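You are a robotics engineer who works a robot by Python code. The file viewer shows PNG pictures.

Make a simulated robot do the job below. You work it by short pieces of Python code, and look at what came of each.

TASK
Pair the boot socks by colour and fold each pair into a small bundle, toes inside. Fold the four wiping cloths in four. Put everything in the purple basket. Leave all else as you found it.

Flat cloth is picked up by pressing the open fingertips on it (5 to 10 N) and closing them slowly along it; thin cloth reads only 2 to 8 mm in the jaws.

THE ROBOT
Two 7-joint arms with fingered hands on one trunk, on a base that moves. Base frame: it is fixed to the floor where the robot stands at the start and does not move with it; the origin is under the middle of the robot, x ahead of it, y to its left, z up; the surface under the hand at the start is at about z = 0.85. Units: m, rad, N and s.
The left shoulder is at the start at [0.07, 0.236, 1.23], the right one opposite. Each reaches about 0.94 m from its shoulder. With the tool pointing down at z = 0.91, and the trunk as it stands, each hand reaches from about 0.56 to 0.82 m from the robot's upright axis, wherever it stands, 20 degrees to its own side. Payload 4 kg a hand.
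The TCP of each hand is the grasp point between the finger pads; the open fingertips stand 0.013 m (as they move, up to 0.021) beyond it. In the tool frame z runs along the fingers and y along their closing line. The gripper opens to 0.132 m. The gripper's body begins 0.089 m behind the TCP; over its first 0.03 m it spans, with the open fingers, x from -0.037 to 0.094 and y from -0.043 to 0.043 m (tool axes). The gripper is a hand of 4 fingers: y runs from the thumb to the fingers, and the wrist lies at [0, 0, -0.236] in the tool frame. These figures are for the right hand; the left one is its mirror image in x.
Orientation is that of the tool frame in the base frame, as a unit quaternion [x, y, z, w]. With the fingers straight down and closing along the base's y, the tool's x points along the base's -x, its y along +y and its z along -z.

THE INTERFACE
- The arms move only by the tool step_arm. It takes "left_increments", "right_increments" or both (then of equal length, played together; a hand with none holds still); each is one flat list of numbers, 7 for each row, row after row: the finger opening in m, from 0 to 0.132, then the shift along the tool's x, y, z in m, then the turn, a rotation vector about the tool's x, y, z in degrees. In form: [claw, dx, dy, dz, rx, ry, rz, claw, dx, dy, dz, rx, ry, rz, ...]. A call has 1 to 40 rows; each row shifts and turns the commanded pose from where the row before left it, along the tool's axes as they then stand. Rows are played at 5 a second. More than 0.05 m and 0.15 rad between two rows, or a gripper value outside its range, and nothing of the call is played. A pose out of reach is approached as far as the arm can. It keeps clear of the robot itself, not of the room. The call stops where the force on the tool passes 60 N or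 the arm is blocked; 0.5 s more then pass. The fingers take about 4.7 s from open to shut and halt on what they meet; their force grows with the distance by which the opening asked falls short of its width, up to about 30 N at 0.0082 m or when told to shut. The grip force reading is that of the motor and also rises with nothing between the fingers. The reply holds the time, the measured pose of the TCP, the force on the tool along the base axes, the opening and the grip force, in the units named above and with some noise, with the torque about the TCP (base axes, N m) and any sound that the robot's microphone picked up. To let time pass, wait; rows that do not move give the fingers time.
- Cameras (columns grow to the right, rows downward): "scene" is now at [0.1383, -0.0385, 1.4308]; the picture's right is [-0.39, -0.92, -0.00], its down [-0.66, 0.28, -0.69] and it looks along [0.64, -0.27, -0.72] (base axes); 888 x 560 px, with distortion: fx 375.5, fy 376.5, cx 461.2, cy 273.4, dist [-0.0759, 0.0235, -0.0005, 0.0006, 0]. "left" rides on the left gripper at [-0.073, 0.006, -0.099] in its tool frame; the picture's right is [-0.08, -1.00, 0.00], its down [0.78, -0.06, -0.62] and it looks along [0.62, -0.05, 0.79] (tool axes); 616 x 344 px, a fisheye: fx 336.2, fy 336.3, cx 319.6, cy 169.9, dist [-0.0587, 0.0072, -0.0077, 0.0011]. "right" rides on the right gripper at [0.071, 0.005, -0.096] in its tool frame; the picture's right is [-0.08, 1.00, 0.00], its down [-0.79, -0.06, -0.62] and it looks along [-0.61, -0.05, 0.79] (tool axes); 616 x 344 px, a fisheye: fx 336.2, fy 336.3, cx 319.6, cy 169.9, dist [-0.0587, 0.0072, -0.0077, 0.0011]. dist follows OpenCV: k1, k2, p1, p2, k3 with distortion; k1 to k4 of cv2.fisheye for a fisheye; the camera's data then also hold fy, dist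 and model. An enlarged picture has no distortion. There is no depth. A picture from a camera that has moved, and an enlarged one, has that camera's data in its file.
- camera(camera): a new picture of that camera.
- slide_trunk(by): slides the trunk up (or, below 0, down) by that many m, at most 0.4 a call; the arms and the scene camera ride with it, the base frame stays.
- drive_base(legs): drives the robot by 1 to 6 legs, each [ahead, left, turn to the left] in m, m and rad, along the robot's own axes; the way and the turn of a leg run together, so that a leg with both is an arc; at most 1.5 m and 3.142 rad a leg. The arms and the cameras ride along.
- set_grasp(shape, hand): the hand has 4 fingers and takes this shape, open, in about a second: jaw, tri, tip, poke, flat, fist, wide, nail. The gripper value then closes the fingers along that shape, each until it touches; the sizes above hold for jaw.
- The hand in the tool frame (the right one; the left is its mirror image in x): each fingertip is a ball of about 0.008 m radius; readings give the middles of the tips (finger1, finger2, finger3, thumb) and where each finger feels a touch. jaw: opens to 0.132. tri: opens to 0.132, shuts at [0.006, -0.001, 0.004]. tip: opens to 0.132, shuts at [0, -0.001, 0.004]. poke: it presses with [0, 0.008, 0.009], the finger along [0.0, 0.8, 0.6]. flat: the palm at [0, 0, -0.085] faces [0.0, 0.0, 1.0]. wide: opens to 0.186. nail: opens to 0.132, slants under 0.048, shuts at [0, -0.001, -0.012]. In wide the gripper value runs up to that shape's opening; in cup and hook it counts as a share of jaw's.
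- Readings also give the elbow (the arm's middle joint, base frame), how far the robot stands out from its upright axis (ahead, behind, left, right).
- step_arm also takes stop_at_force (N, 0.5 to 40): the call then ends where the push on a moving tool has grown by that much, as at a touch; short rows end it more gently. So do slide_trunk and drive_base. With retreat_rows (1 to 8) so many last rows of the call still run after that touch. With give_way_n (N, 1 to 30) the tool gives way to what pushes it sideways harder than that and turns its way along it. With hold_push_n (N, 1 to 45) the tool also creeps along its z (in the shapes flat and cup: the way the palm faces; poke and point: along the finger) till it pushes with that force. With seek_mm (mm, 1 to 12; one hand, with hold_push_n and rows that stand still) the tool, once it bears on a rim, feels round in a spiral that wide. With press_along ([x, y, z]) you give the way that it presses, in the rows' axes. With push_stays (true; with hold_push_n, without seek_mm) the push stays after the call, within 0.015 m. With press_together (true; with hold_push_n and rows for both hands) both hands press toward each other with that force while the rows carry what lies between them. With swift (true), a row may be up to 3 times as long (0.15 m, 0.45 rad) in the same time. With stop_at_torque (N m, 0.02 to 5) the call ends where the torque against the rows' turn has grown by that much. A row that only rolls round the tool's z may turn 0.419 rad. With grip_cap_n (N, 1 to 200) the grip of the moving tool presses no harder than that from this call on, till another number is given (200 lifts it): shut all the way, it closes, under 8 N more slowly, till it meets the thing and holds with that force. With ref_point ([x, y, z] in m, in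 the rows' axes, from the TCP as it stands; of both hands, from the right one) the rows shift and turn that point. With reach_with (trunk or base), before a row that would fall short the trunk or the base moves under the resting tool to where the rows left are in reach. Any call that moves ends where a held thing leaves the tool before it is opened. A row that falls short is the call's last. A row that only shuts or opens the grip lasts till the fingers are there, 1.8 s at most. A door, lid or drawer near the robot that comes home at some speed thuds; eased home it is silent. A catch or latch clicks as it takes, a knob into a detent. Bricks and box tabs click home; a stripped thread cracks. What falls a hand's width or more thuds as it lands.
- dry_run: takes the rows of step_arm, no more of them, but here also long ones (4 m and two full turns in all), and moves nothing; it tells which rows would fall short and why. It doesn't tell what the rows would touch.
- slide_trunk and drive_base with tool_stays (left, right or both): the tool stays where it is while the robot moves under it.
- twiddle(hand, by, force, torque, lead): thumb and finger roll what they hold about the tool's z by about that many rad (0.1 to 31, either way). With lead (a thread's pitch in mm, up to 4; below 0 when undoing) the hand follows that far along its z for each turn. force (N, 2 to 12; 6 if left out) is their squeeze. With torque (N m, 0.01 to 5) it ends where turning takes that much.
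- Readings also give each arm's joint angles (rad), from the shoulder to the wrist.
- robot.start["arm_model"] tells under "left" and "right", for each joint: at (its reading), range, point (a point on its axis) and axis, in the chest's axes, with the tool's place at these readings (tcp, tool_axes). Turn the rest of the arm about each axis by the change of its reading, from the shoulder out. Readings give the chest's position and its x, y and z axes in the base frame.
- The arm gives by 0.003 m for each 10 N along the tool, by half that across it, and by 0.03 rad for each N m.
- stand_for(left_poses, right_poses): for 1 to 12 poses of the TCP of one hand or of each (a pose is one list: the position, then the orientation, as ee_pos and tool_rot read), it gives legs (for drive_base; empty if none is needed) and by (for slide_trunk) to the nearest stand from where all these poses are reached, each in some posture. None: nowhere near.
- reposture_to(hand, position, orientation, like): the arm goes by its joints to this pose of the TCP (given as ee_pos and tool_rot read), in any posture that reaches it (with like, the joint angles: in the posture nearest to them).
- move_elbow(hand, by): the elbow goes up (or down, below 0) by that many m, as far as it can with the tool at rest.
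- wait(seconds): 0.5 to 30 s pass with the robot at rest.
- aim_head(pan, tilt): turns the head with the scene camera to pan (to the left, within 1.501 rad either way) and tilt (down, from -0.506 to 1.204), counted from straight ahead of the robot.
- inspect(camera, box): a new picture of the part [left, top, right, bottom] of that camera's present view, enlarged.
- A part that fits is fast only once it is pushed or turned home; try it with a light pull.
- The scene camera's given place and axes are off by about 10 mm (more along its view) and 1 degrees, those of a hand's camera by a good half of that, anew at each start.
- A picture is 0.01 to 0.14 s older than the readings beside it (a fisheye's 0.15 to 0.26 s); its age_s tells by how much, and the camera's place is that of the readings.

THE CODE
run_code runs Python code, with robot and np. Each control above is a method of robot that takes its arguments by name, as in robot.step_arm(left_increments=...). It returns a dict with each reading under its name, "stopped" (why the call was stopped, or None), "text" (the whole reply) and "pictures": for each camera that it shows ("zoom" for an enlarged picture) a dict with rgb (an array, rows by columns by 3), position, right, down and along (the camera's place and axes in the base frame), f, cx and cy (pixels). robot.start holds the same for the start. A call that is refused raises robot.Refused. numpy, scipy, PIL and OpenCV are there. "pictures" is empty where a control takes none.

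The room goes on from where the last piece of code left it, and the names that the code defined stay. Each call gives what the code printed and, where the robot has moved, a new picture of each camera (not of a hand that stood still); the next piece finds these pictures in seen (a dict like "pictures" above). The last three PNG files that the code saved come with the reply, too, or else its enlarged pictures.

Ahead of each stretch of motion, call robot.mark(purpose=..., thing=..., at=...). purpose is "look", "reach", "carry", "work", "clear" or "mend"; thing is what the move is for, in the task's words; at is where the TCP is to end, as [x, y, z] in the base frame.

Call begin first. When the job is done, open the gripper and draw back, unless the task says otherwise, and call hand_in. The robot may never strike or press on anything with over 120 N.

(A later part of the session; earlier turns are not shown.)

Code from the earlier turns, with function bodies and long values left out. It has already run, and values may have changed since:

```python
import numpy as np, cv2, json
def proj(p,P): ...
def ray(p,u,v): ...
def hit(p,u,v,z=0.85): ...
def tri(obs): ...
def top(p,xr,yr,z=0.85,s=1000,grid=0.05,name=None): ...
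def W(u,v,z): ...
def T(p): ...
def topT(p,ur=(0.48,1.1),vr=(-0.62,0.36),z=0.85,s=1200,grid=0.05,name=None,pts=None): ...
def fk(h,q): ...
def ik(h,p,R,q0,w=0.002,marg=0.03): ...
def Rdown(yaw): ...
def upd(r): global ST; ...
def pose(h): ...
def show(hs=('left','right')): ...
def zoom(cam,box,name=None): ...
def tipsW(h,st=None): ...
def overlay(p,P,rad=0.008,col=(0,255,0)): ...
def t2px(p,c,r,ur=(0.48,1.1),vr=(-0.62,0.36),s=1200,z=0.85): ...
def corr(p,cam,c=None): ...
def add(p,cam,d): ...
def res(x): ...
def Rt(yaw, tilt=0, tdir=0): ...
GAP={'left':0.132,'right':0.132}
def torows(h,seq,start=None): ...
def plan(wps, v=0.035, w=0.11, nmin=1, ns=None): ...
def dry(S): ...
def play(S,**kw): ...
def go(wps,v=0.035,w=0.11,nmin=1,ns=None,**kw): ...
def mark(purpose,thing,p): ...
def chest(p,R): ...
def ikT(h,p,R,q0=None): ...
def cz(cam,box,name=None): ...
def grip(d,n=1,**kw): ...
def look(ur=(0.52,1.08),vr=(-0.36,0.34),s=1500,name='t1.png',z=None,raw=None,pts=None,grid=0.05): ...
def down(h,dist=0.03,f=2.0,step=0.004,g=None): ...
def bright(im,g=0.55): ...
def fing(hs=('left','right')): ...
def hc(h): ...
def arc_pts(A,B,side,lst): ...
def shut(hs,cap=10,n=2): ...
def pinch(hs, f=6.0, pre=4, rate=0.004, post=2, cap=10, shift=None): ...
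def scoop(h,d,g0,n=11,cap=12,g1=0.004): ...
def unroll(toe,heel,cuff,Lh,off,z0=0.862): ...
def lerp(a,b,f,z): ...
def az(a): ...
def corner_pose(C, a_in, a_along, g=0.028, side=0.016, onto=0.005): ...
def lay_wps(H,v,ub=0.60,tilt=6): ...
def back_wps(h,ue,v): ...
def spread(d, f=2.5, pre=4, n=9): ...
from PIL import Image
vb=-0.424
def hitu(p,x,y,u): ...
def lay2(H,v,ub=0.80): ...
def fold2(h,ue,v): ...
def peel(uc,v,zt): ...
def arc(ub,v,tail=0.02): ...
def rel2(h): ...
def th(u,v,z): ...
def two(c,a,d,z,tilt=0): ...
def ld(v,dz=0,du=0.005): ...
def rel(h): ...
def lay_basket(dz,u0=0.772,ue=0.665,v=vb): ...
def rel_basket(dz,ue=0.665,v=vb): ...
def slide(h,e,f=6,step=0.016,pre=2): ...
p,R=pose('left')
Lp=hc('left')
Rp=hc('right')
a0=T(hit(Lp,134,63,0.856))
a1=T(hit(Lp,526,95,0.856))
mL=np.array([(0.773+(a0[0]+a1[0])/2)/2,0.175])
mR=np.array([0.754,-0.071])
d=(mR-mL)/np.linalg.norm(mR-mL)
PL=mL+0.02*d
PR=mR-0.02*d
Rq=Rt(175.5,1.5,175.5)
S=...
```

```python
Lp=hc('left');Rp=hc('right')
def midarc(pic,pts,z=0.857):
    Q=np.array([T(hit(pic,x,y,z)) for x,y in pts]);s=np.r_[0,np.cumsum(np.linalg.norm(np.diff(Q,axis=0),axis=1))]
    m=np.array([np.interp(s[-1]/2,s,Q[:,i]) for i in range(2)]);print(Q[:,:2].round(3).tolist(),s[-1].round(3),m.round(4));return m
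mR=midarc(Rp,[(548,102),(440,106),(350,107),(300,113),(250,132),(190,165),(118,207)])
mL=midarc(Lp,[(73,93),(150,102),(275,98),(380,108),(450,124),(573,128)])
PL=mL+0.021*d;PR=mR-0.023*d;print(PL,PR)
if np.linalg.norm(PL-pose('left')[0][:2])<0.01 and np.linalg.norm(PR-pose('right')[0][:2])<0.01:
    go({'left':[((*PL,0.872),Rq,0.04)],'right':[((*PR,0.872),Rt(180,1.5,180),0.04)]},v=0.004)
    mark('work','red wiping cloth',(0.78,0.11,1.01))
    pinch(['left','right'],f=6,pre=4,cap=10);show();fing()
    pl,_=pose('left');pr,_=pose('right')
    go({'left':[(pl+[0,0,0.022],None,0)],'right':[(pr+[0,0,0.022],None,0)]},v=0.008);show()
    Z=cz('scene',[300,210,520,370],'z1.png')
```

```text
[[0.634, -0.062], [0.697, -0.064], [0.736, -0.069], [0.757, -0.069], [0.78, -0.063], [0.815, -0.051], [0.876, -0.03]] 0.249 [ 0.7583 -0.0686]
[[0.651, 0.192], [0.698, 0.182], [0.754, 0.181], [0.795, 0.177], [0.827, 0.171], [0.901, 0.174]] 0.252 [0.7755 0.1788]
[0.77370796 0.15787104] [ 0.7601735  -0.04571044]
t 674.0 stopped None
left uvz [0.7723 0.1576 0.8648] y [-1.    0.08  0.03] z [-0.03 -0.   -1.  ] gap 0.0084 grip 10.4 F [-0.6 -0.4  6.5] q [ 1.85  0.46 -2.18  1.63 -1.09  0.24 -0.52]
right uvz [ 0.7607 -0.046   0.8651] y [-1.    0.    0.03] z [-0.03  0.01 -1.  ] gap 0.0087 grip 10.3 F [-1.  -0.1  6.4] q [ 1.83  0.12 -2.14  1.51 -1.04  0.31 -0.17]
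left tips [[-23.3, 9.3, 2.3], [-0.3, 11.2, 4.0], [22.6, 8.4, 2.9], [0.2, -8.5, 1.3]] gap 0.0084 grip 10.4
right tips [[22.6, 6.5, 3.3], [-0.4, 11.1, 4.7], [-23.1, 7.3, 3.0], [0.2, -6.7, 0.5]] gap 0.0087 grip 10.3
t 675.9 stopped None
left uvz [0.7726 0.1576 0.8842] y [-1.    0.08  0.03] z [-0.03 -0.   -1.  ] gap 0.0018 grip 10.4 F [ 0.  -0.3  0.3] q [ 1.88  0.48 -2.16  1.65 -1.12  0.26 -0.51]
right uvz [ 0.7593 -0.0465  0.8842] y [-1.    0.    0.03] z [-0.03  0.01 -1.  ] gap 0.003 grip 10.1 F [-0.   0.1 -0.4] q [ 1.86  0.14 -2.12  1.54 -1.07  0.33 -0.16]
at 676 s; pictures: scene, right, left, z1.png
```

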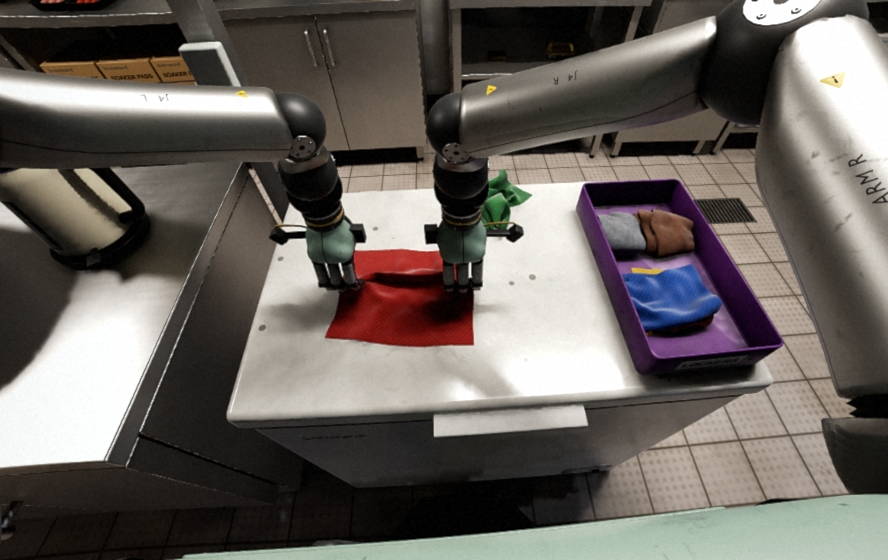

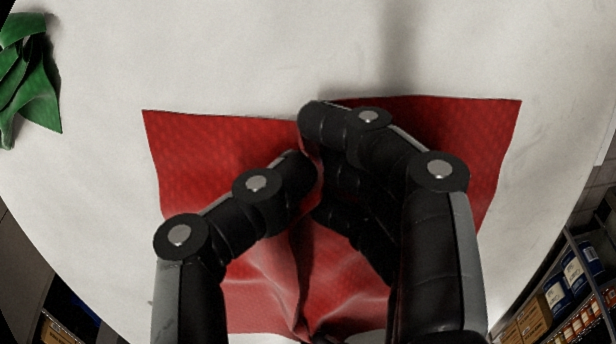

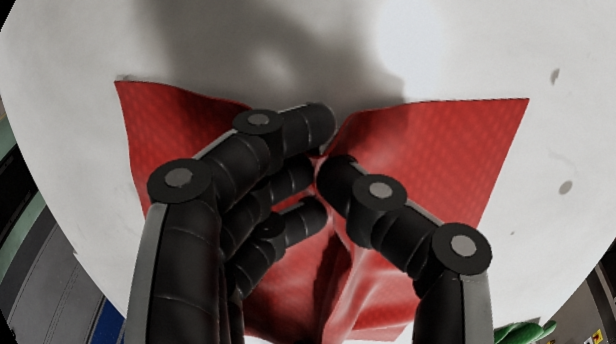

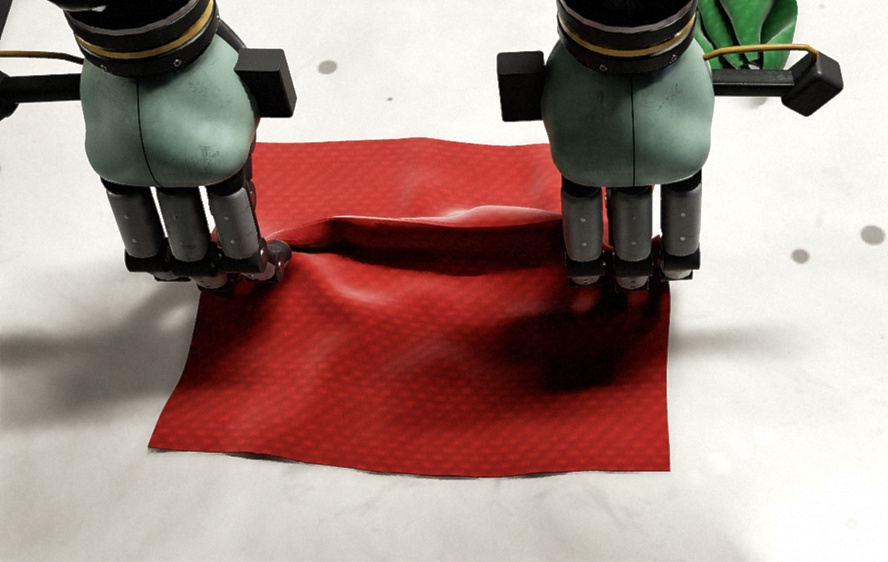

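```python
S=plan({'left':[((0.773,0.158,0.95),Rt(177),0),((0.776,0.14,1.0),Rt(179),0),((0.78,0.10,1.005),Rt(180),0)],
        'right':[((0.761,-0.048,0.95),Rt(180),0),((0.77,-0.067,1.0),Rt(180),0),((0.78,-0.108,1.005),Rt(180),0)]},v=[0.018,0.018,0.014],w=0.1)
print(dry(S)[:30]);play(S);show()
Z=cz('scene',[330,170,580,330],'z1.png')
a=cz('right',[260,20,380,140],'z2.png');b=cz('left',[270,20,390,140],'z3.png')
```

```text
every row is in reach
left fin
t 678.9 stopped None
left uvz [0.7807 0.0989 1.0051] y [-1. -0. -0.] z [ 0.  0. -1.] gap 0.0 grip 9.9 F [-0.1 -0.4  0.2] q [ 2.1   0.35 -2.09  1.63 -1.22  0.46 -0.34]
right uvz [ 0.7803 -0.1076  1.0059] y [-1.  0.  0.] z [-0. -0. -1.] gap 0.003 grip 9.7 F [-0.2  0.6 -0.6] q [ 2.1   0.28 -2.09  1.61 -1.19  0.49 -0.27]
at 680 s; pictures: scene, right, left, z1.png, z2.png, z3.png
```

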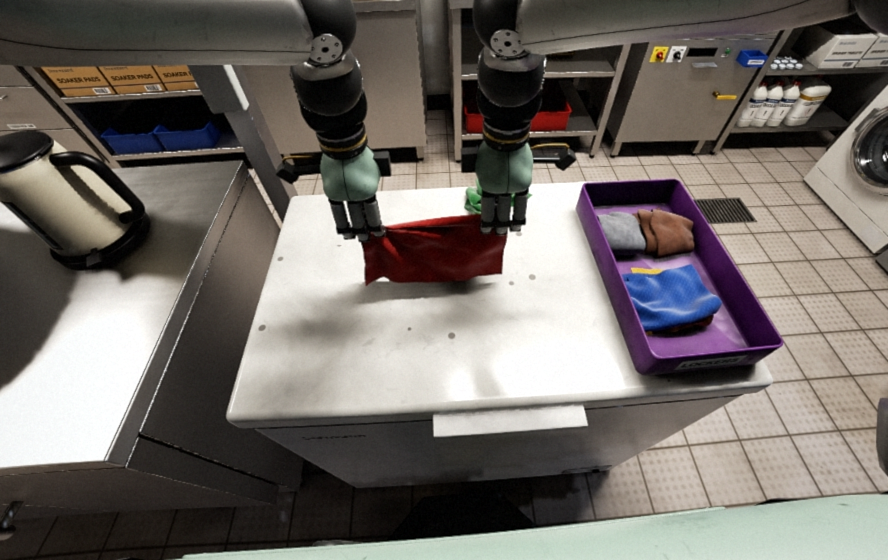

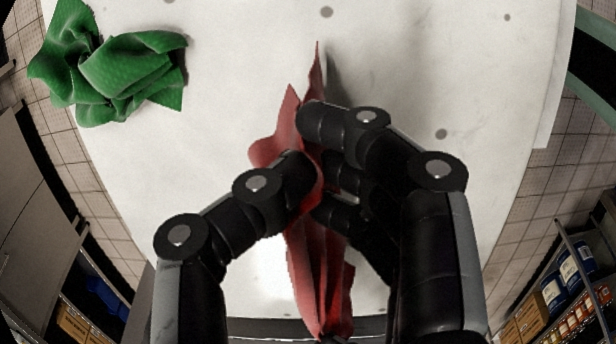

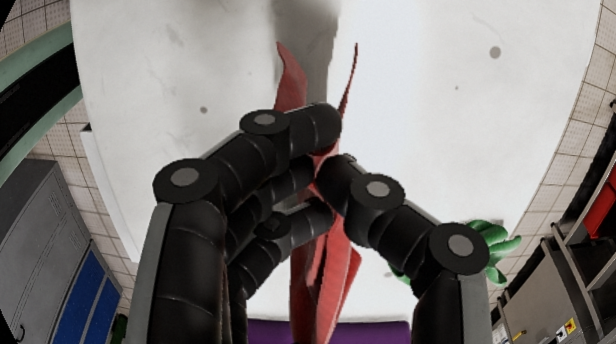

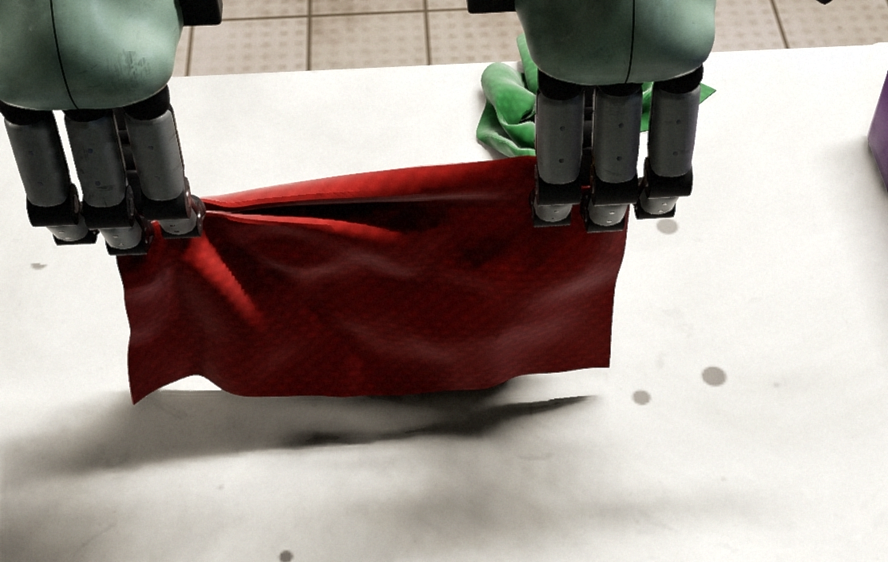

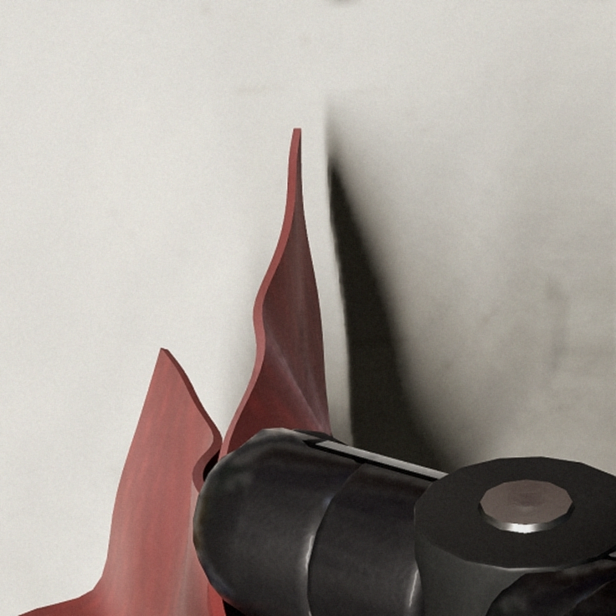

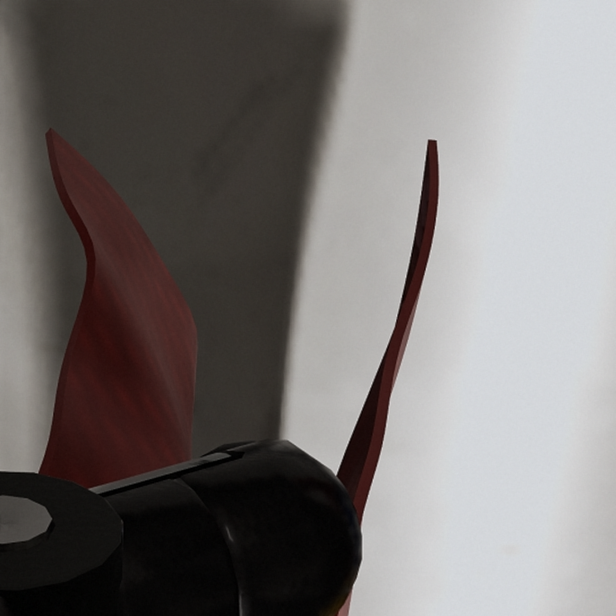

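```python
mark('work','red wiping cloth',(0.645,-0.108,0.881))
def l1(v,dz): return [((0.778,v,0.988+dz),Rt(180,2,0),0),((0.75,v,0.972+dz),Rt(180,6,0),0),((0.712,v,0.94+dz*0.7),Rt(180,12,0),0)]
S=plan({'left':l1(0.099,-0.006),'right':l1(-0.108,0.0)},v=0.014,w=0.08);print(dry(S)[:30]);play(S);show()
Z=cz('scene',[330,200,580,360],'z1.png')
```

```text
every row is in reach
left fin
t 681.8 stopped None
left uvz [0.7113 0.0988 0.9356] y [-0.98 -0.   -0.2 ] z [ 0.2  -0.   -0.98] gap 0.0 grip 10.0 F [-0.2 -0.4  0.7] q [ 2.03  0.47 -2.1   2.1  -1.1  -0.   -0.02]
right uvz [ 0.712  -0.1084  0.9397] y [-0.98 -0.   -0.21] z [ 0.21  0.   -0.98] gap 0.0009 grip 9.9 F [-0.2  0.7 -0.1] q [ 2.04  0.38 -2.09  2.07 -1.09  0.02  0.07]
at 682 s; pictures: scene, right, left, z1.png
```

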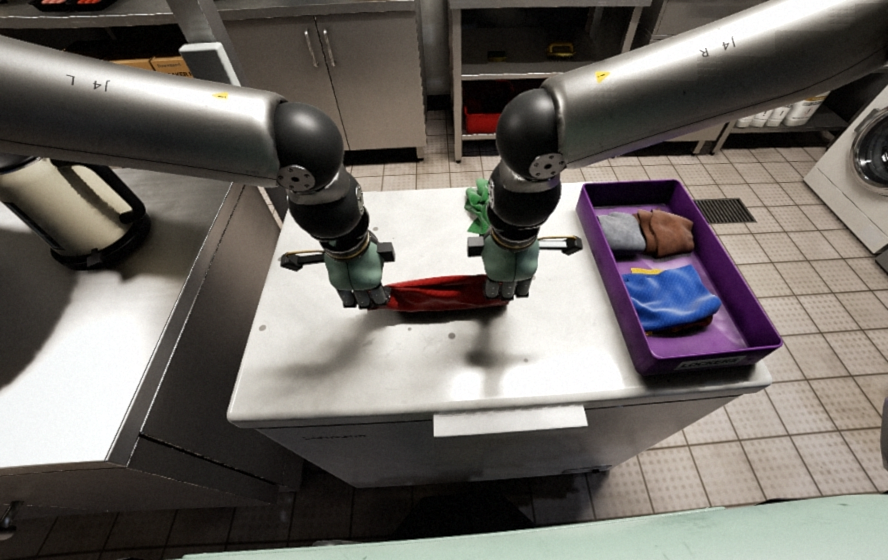

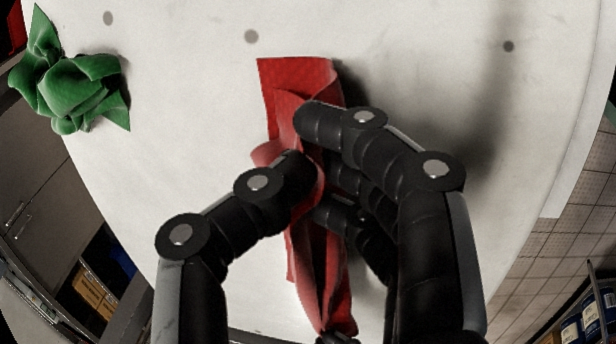

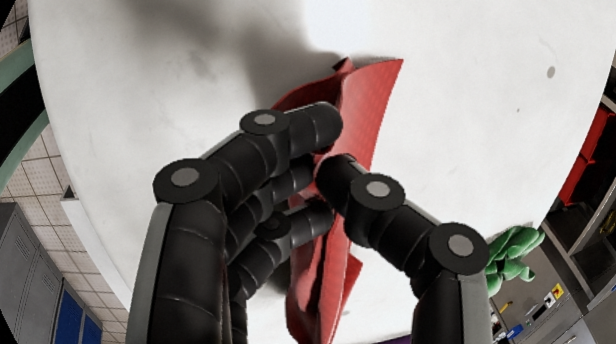

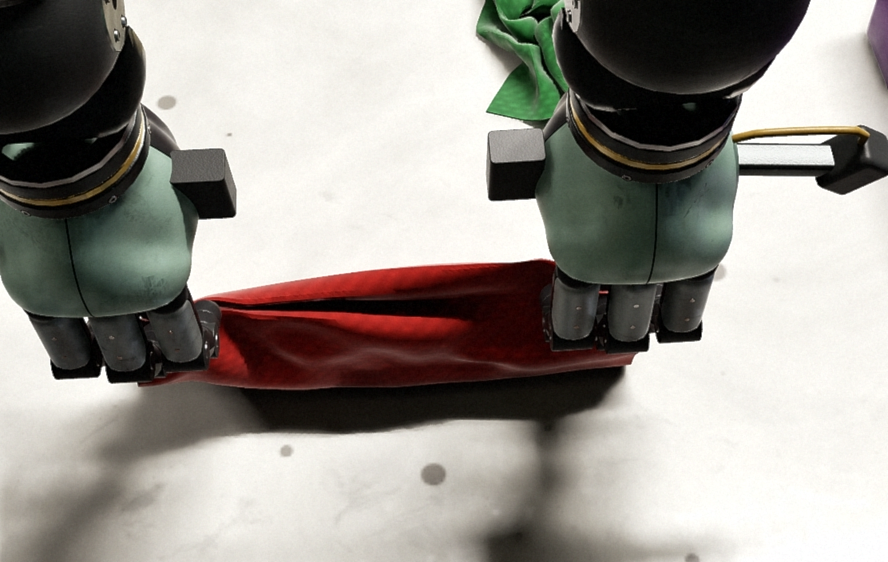

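```python
def l2(v): return [((0.668,v,0.90),Rt(180,20,0),0),((0.640,v,0.881),Rt(180,24,0),0)]
S=plan({'left':l2(0.099),'right':l2(-0.108)},v=0.014,w=0.08);print(dry(S)[:30]);play(S);show()
mark('clear','red wiping cloth',(0.605,-0.108,0.92))
S=plan({'left':rel('left')+[((0.67,0.17,0.97),Rt(180,8,0),0.02),((0.76,0.25,0.99),Rt(180,0,0),0.0)],
        'right':rel('right')+[((0.65,-0.125,0.96),Rt(155,8,0),0.05),((0.69,-0.14,0.975),Rt(125,0,0),0.05)]},v=[0.004,0.005,0.009,0.018,0.035,0.035],w=0.12,ns=[3,2,1,1,1,1])
print(dry(S)[:60])
if 'every row' in dry(S):
    play(S);show()
    Z=look(ur=(0.56,0.86),vr=(-0.22,0.2),s=2200,raw='z1.png')
```

```text
every row is in reach
left fin
t 683.9 stopped None
left uvz [0.6398 0.1003 0.8814] y [-0.91 -0.   -0.41] z [ 0.41  0.   -0.91] gap 0.0 grip 10.4 F [ 0.1 -0.5  0.4] q [ 1.92  0.35 -2.18  2.4  -1.16 -0.51  0.39]
right uvz [ 0.6401 -0.1078  0.8807] y [-0.91 -0.   -0.41] z [ 0.41 -0.   -0.91] gap 0.0006 grip 9.6 F [ 0.1  0.4 -0.4] q [ 1.94  0.22 -2.17  2.36 -1.15 -0.46  0.5 ]
every row is in reach
left fingertips at the last pose, as n
t 688.7 stopped None
left uvz [0.7613 0.2498 0.9898] y [-1.    0.01  0.  ] z [-0.  0. -1.] gap 0.0 grip 2.7 F [-0.2 -0.2  0.3] q [ 2.17  0.69 -2.23  1.77 -1.23  0.39 -0.59]
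right uvz [ 0.6899 -0.14    0.9746] y [-0.57  0.82  0.  ] z [-0.01 -0.   -1.  ] gap 0.0495 grip 0.0 F [-0.   0.1 -0.2] q [ 2.06  0.49 -2.01  2.01 -1.22  0.31  0.88]
at 689 s; pictures: scene, right, left, z1.png, t1.png
```

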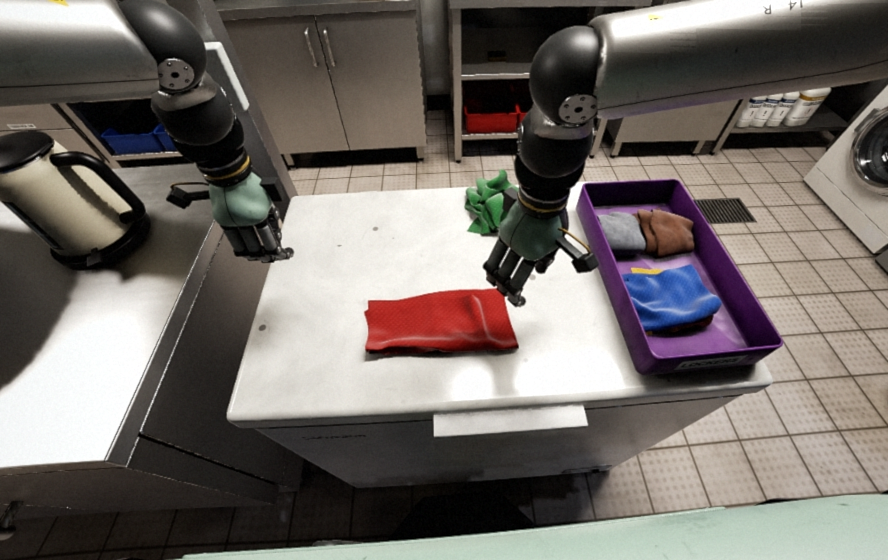

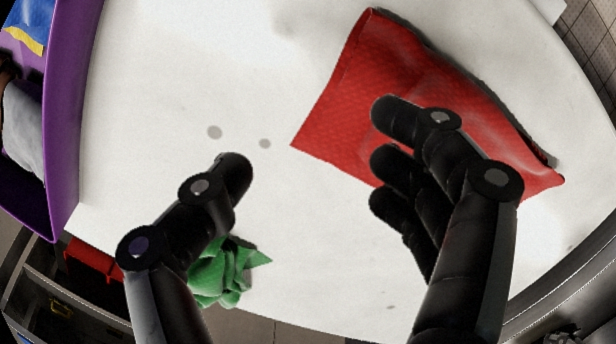

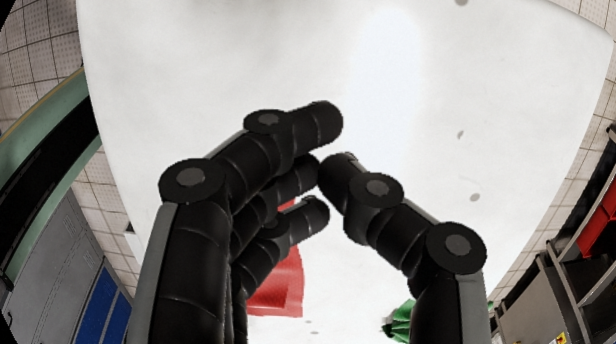

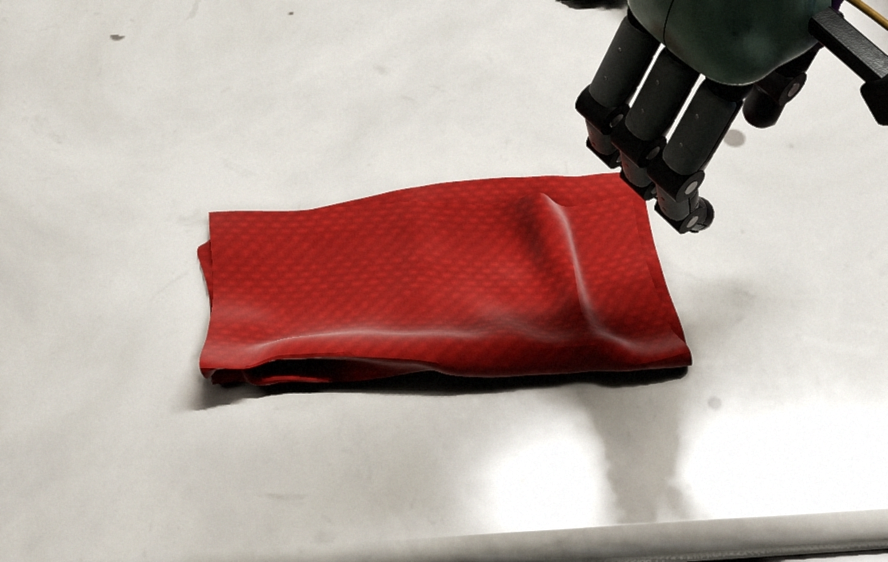

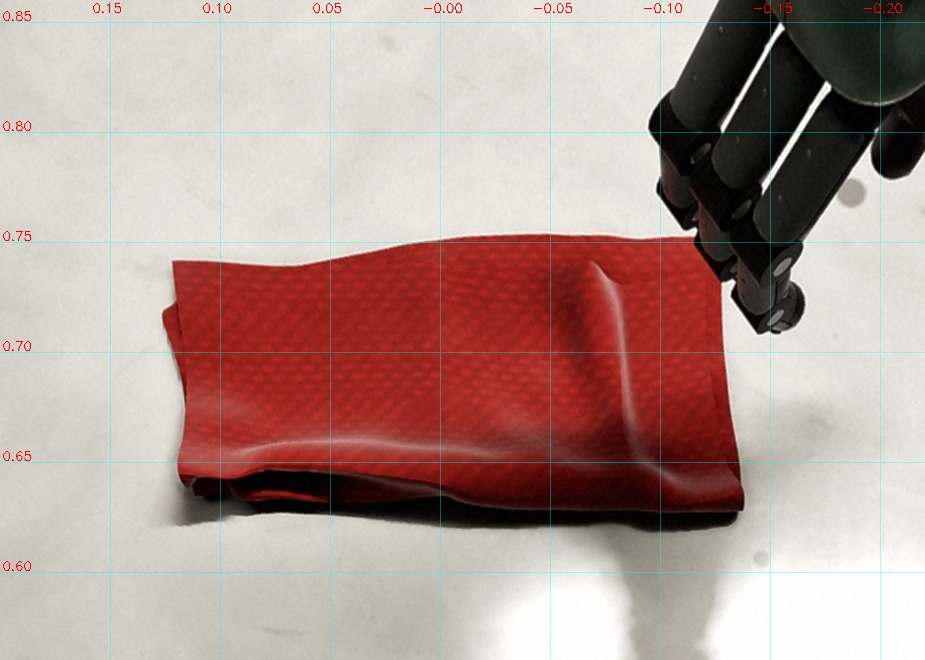

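```python
P=(0.690,-0.007,0.878)
mark('reach','red wiping cloth',P)
S=plan({'right':[((0.69,-0.035,0.93),Rt(97),0.05),((P[0],P[1],0.896),Rt(92),0.05),(P,Rt(92),0.05)]},v=[0.03,0.02,0.008],w=0.125)
print(dry(S)[:30])
play(S)
mark('work','red wiping cloth',(P[0],P[1],0.868))
pinch(['right'],f=6,pre=5,cap=10);show(['right']);fing(['right'])
Z=cz('scene',[340,240,560,380],'z1.png')
```

```text
every row is in reach
right fi
t 697.6 stopped None
right uvz [ 0.6913 -0.0059  0.8656] y [-0.03  1.    0.  ] z [ 0.01  0.   -1.  ] gap 0.0084 grip 10.0 F [-0.2  0.8  6.8] q [ 1.77  0.11 -1.99  1.72 -1.15  0.13  1.57]
right tips [[22.8, 8.1, 3.2], [-0.2, 10.7, 3.6], [-23.0, 8.8, 2.9], [-0.1, -9.4, 0.8]] gap 0.0084 grip 10.0
at 698 s; pictures: scene, right, z1.png
```

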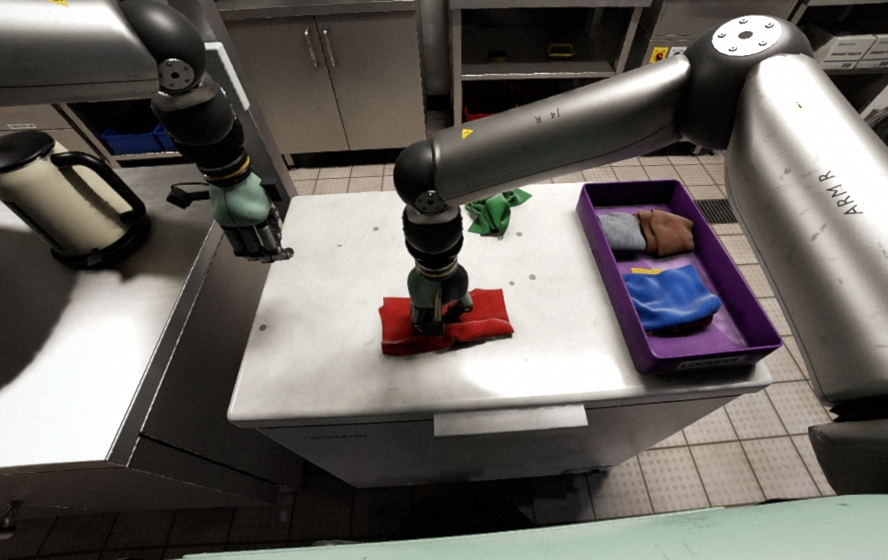

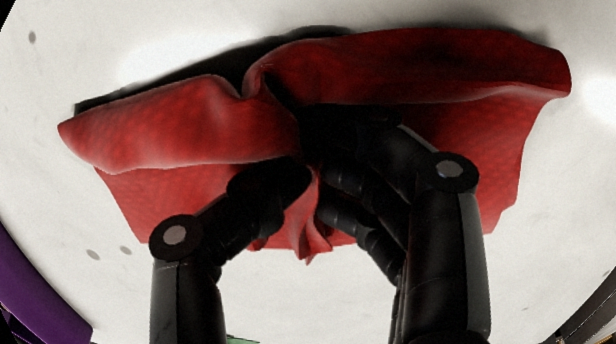

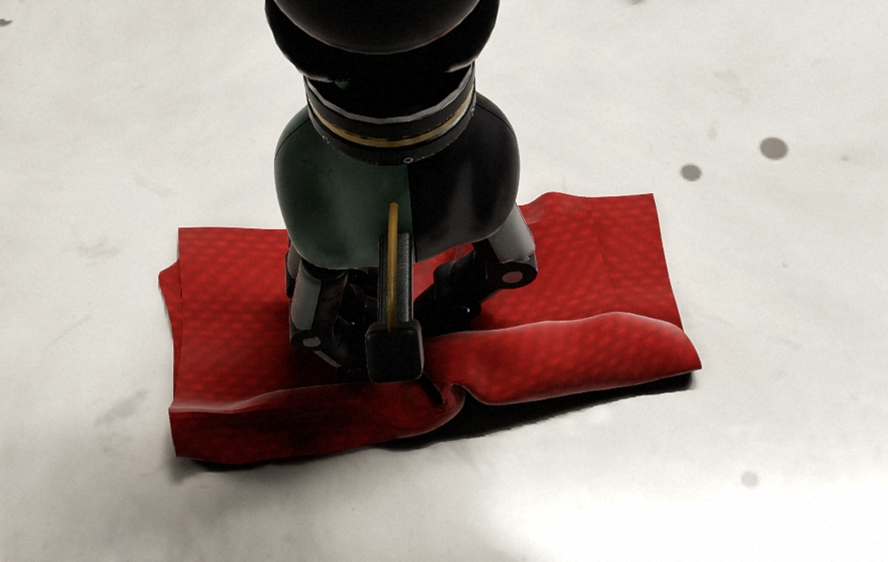

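```python
p,_=pose('right')
go({'right':[((p[0],p[1],0.886),None,0),((p[0],p[1],0.915),None,0)]},v=[0.008,0.014]);show(['right'])
Z=cz('scene',[340,240,560,380],'z1.png')
a=hc('left');Image.fromarray(a['rgb']).save('h.png')
```

```text
t 699.3 stopped None
right uvz [ 0.6914 -0.0072  0.9129] y [-0.03  1.   -0.  ] z [ 0.01 -0.   -1.  ] gap 0.006 grip 10.0 F [-0.2 -0.2 -0.1] q [ 1.85  0.14 -1.92  1.76 -1.21  0.2   1.58]
at 699 s; pictures: scene, right, z1.png, h.png
```

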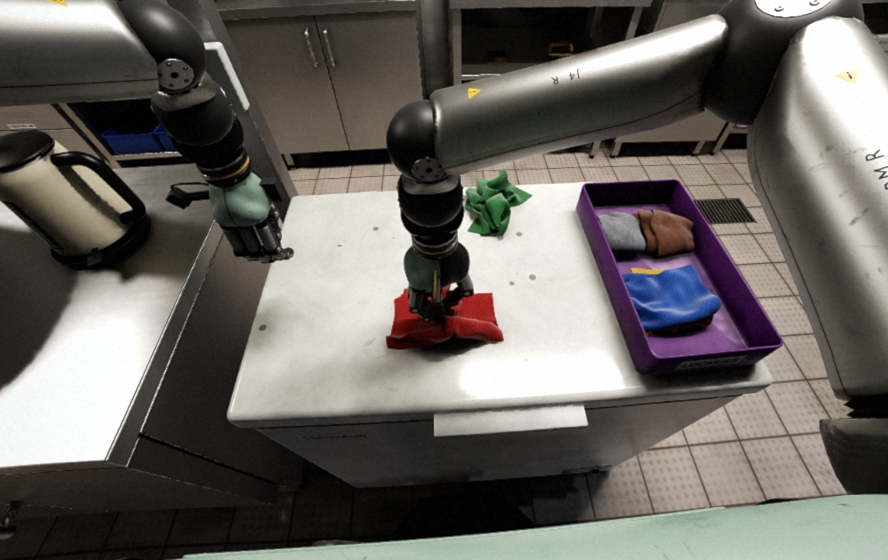

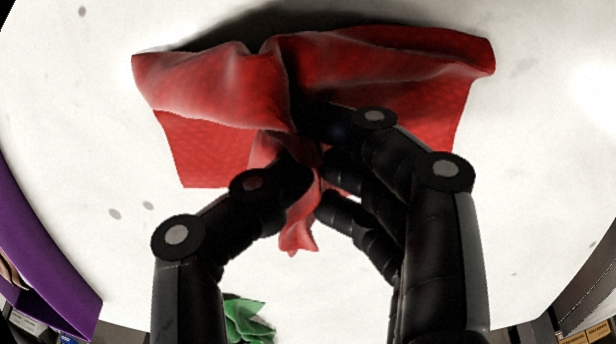

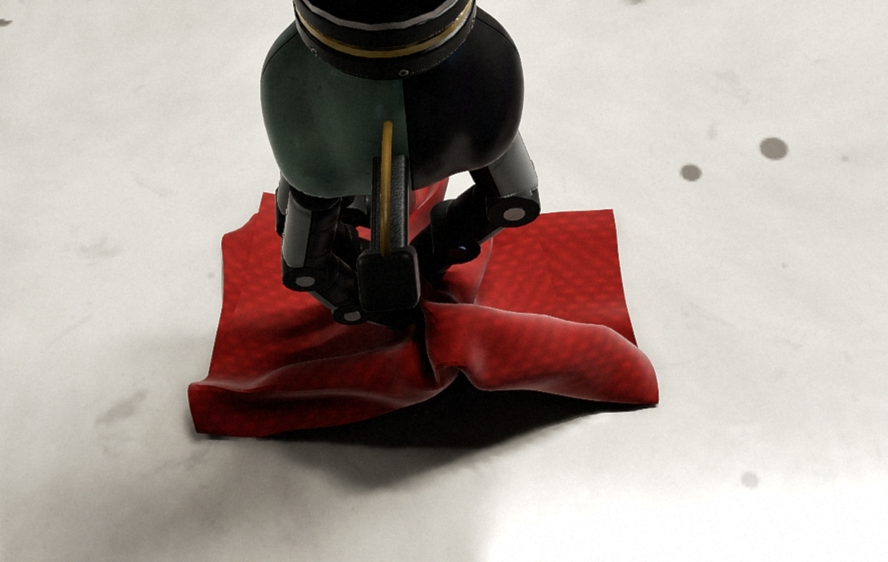

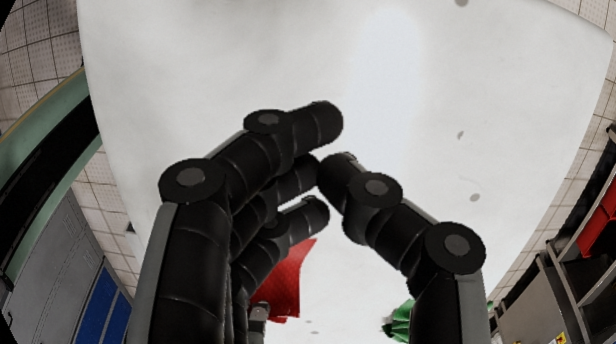

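```python
mark('carry','red wiping cloth',(0.668,vb,0.915))
p,_=pose('right')
S=plan({'right':[((p[0],p[1],0.985),Rt(92),0),((0.70,-0.06,1.05),Rt(116),0),((0.745,-0.22,1.09),Rt(150),0),((0.775,-0.39,1.09),Rt(178),0),((0.778,vb,1.055),Rt(180),0)]},v=[0.02,0.027,0.035,0.03,0.016],w=0.11)
print(len(S['right']),dry(S)[:30])
play(S);show(['right'])
Z=cz('scene',[570,150,800,370],'z1.png')
```

```text
22 every row is in reach
right fi
t 704.9 stopped None
right uvz [ 0.7774 -0.4243  1.0528] y [-1.  0.  0.] z [-0.  0. -1.] gap 0.0033 grip 9.7 F [-0.4 -0.  -0.6] q [ 2.41  0.77 -2.52  1.57 -1.27  0.56 -0.96]
at 706 s; pictures: scene, right, z1.png
```

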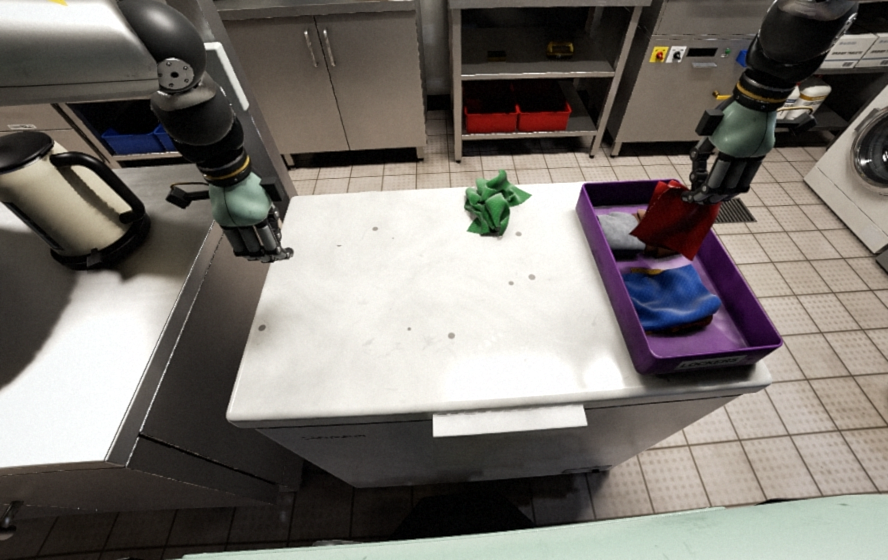

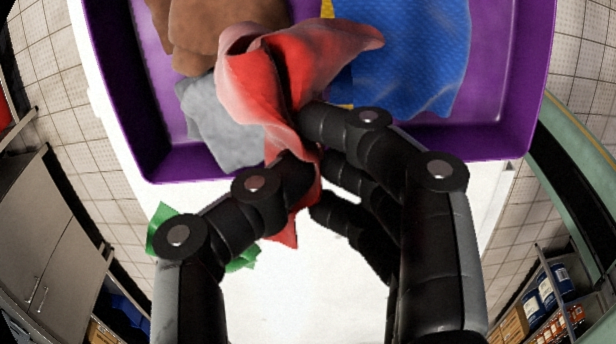

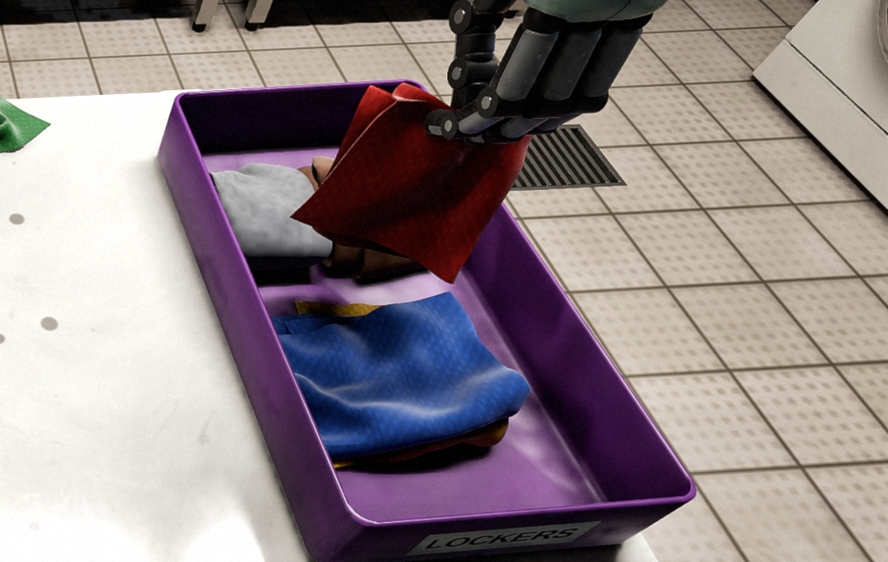

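```python
Z=cz('scene',[570,150,800,370],'z1.png')
a=cz('right',[200,0,410,180],'z2.png')
Rp=hc('right')
X,e=tri([(Z,452,282),(Rp,385,42)]);print(T(X).round(3),e)
```

```text
[ 0.727 -0.445  0.942] [0.000562244428478031, 0.0005622444284779608]
at 706 s; pictures: z1.png, z2.png
```

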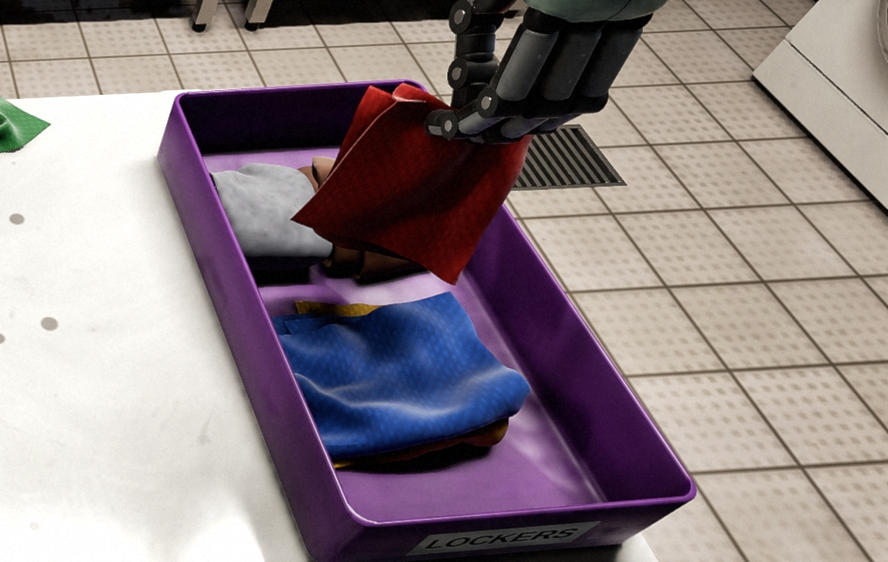

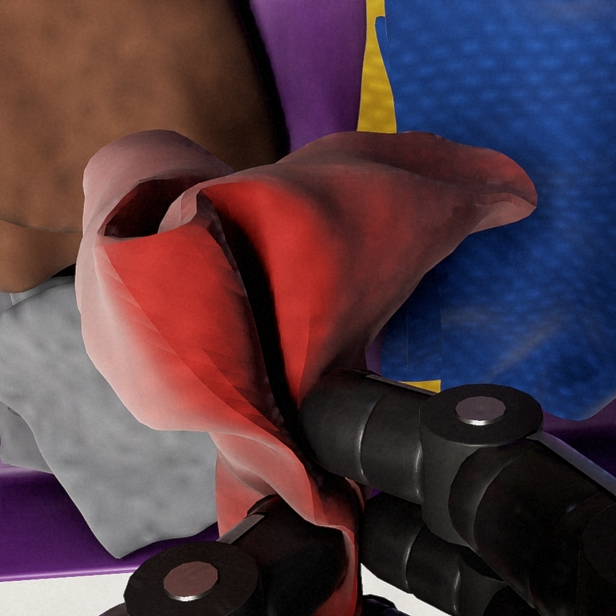

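```python
wp=[((0.788,vb,1.035),Rt(180,16,0),0),((0.785,vb,1.004),Rt(180,26,0),0),((0.756,vb,0.99),Rt(180,26,0),0),((0.726,vb,0.963),Rt(180,25,0),0),((0.693,vb,0.935),Rt(180,23,0),0),((0.668,vb,0.918),Rt(180,22,0),0)]
S=plan({'right':wp},v=0.014,w=0.1);print(dry(S)[:30]);play(S);show(['right'])
Z=cz('scene',[570,170,800,390],'z1.png')
a=cz('right',[120,0,400,300],'z2.png')
```

```text
every row is in reach
right fi
t 709.7 stopped None
right uvz [ 0.6676 -0.4242  0.9175] y [-0.93  0.   -0.37] z [ 0.37  0.   -0.93] gap 0.0033 grip 9.6 F [-0.1 -0.5 -0.2] q [ 2.11  1.56 -2.19  2.28 -1.2  -0.3  -0.9 ]
at 710 s; pictures: scene, right, z1.png, z2.png
```

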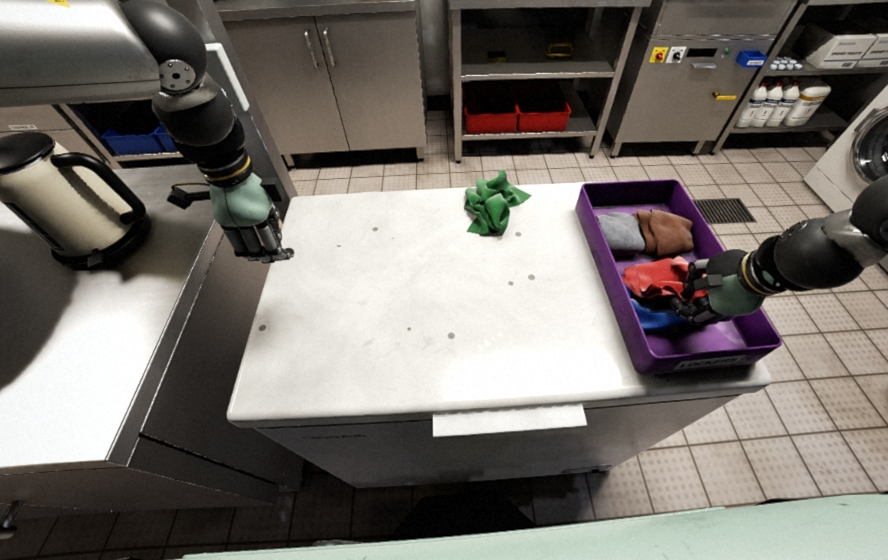

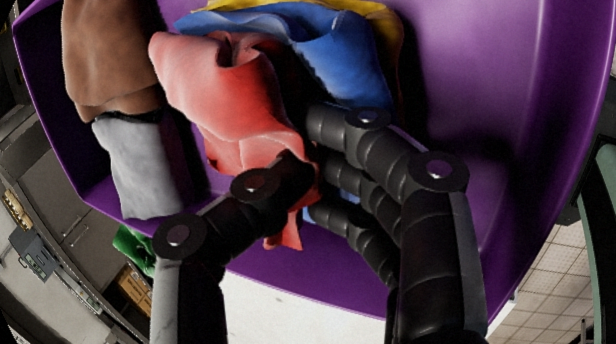

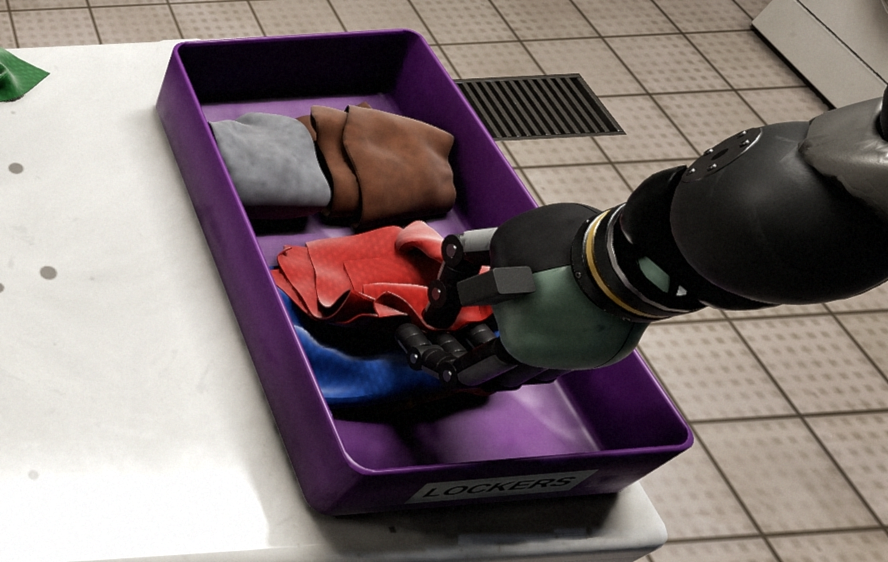

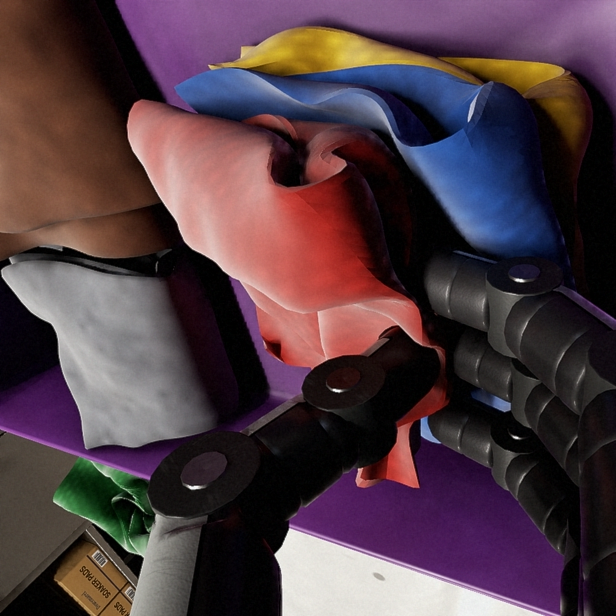

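```python
mark('clear','red wiping cloth',(0.66,-0.434,1.03))
S=plan({'right':rel_basket(0.031,ue=0.667)},v=[0.004,0.005,0.008,0.018,0.03],w=0.1,ns=[3,3,2,1,1]);print(dry(S)[:30]);play(S);show(['right'])
Z=cz('scene',[590,220,760,360],'z1.png')
a=cz('right',[120,0,400,200],'z2.png');topT(a,(0.58,0.85),(-0.54,-0.31),0.897,2400,name='t2.png')
```

```text
every row is in reach
right fi
t 713.1 stopped None
right uvz [ 0.6604 -0.4336  1.0326] y [-1. -0. -0.] z [ 0.    0.01 -1.  ] gap 0.0345 grip 0.0 F [-0.6 -0.5 -0.3] q [ 2.6   1.14 -2.49  2.   -1.46  0.36 -0.87]
at 713 s; pictures: scene, right, z1.png, z2.png, t2.png
```

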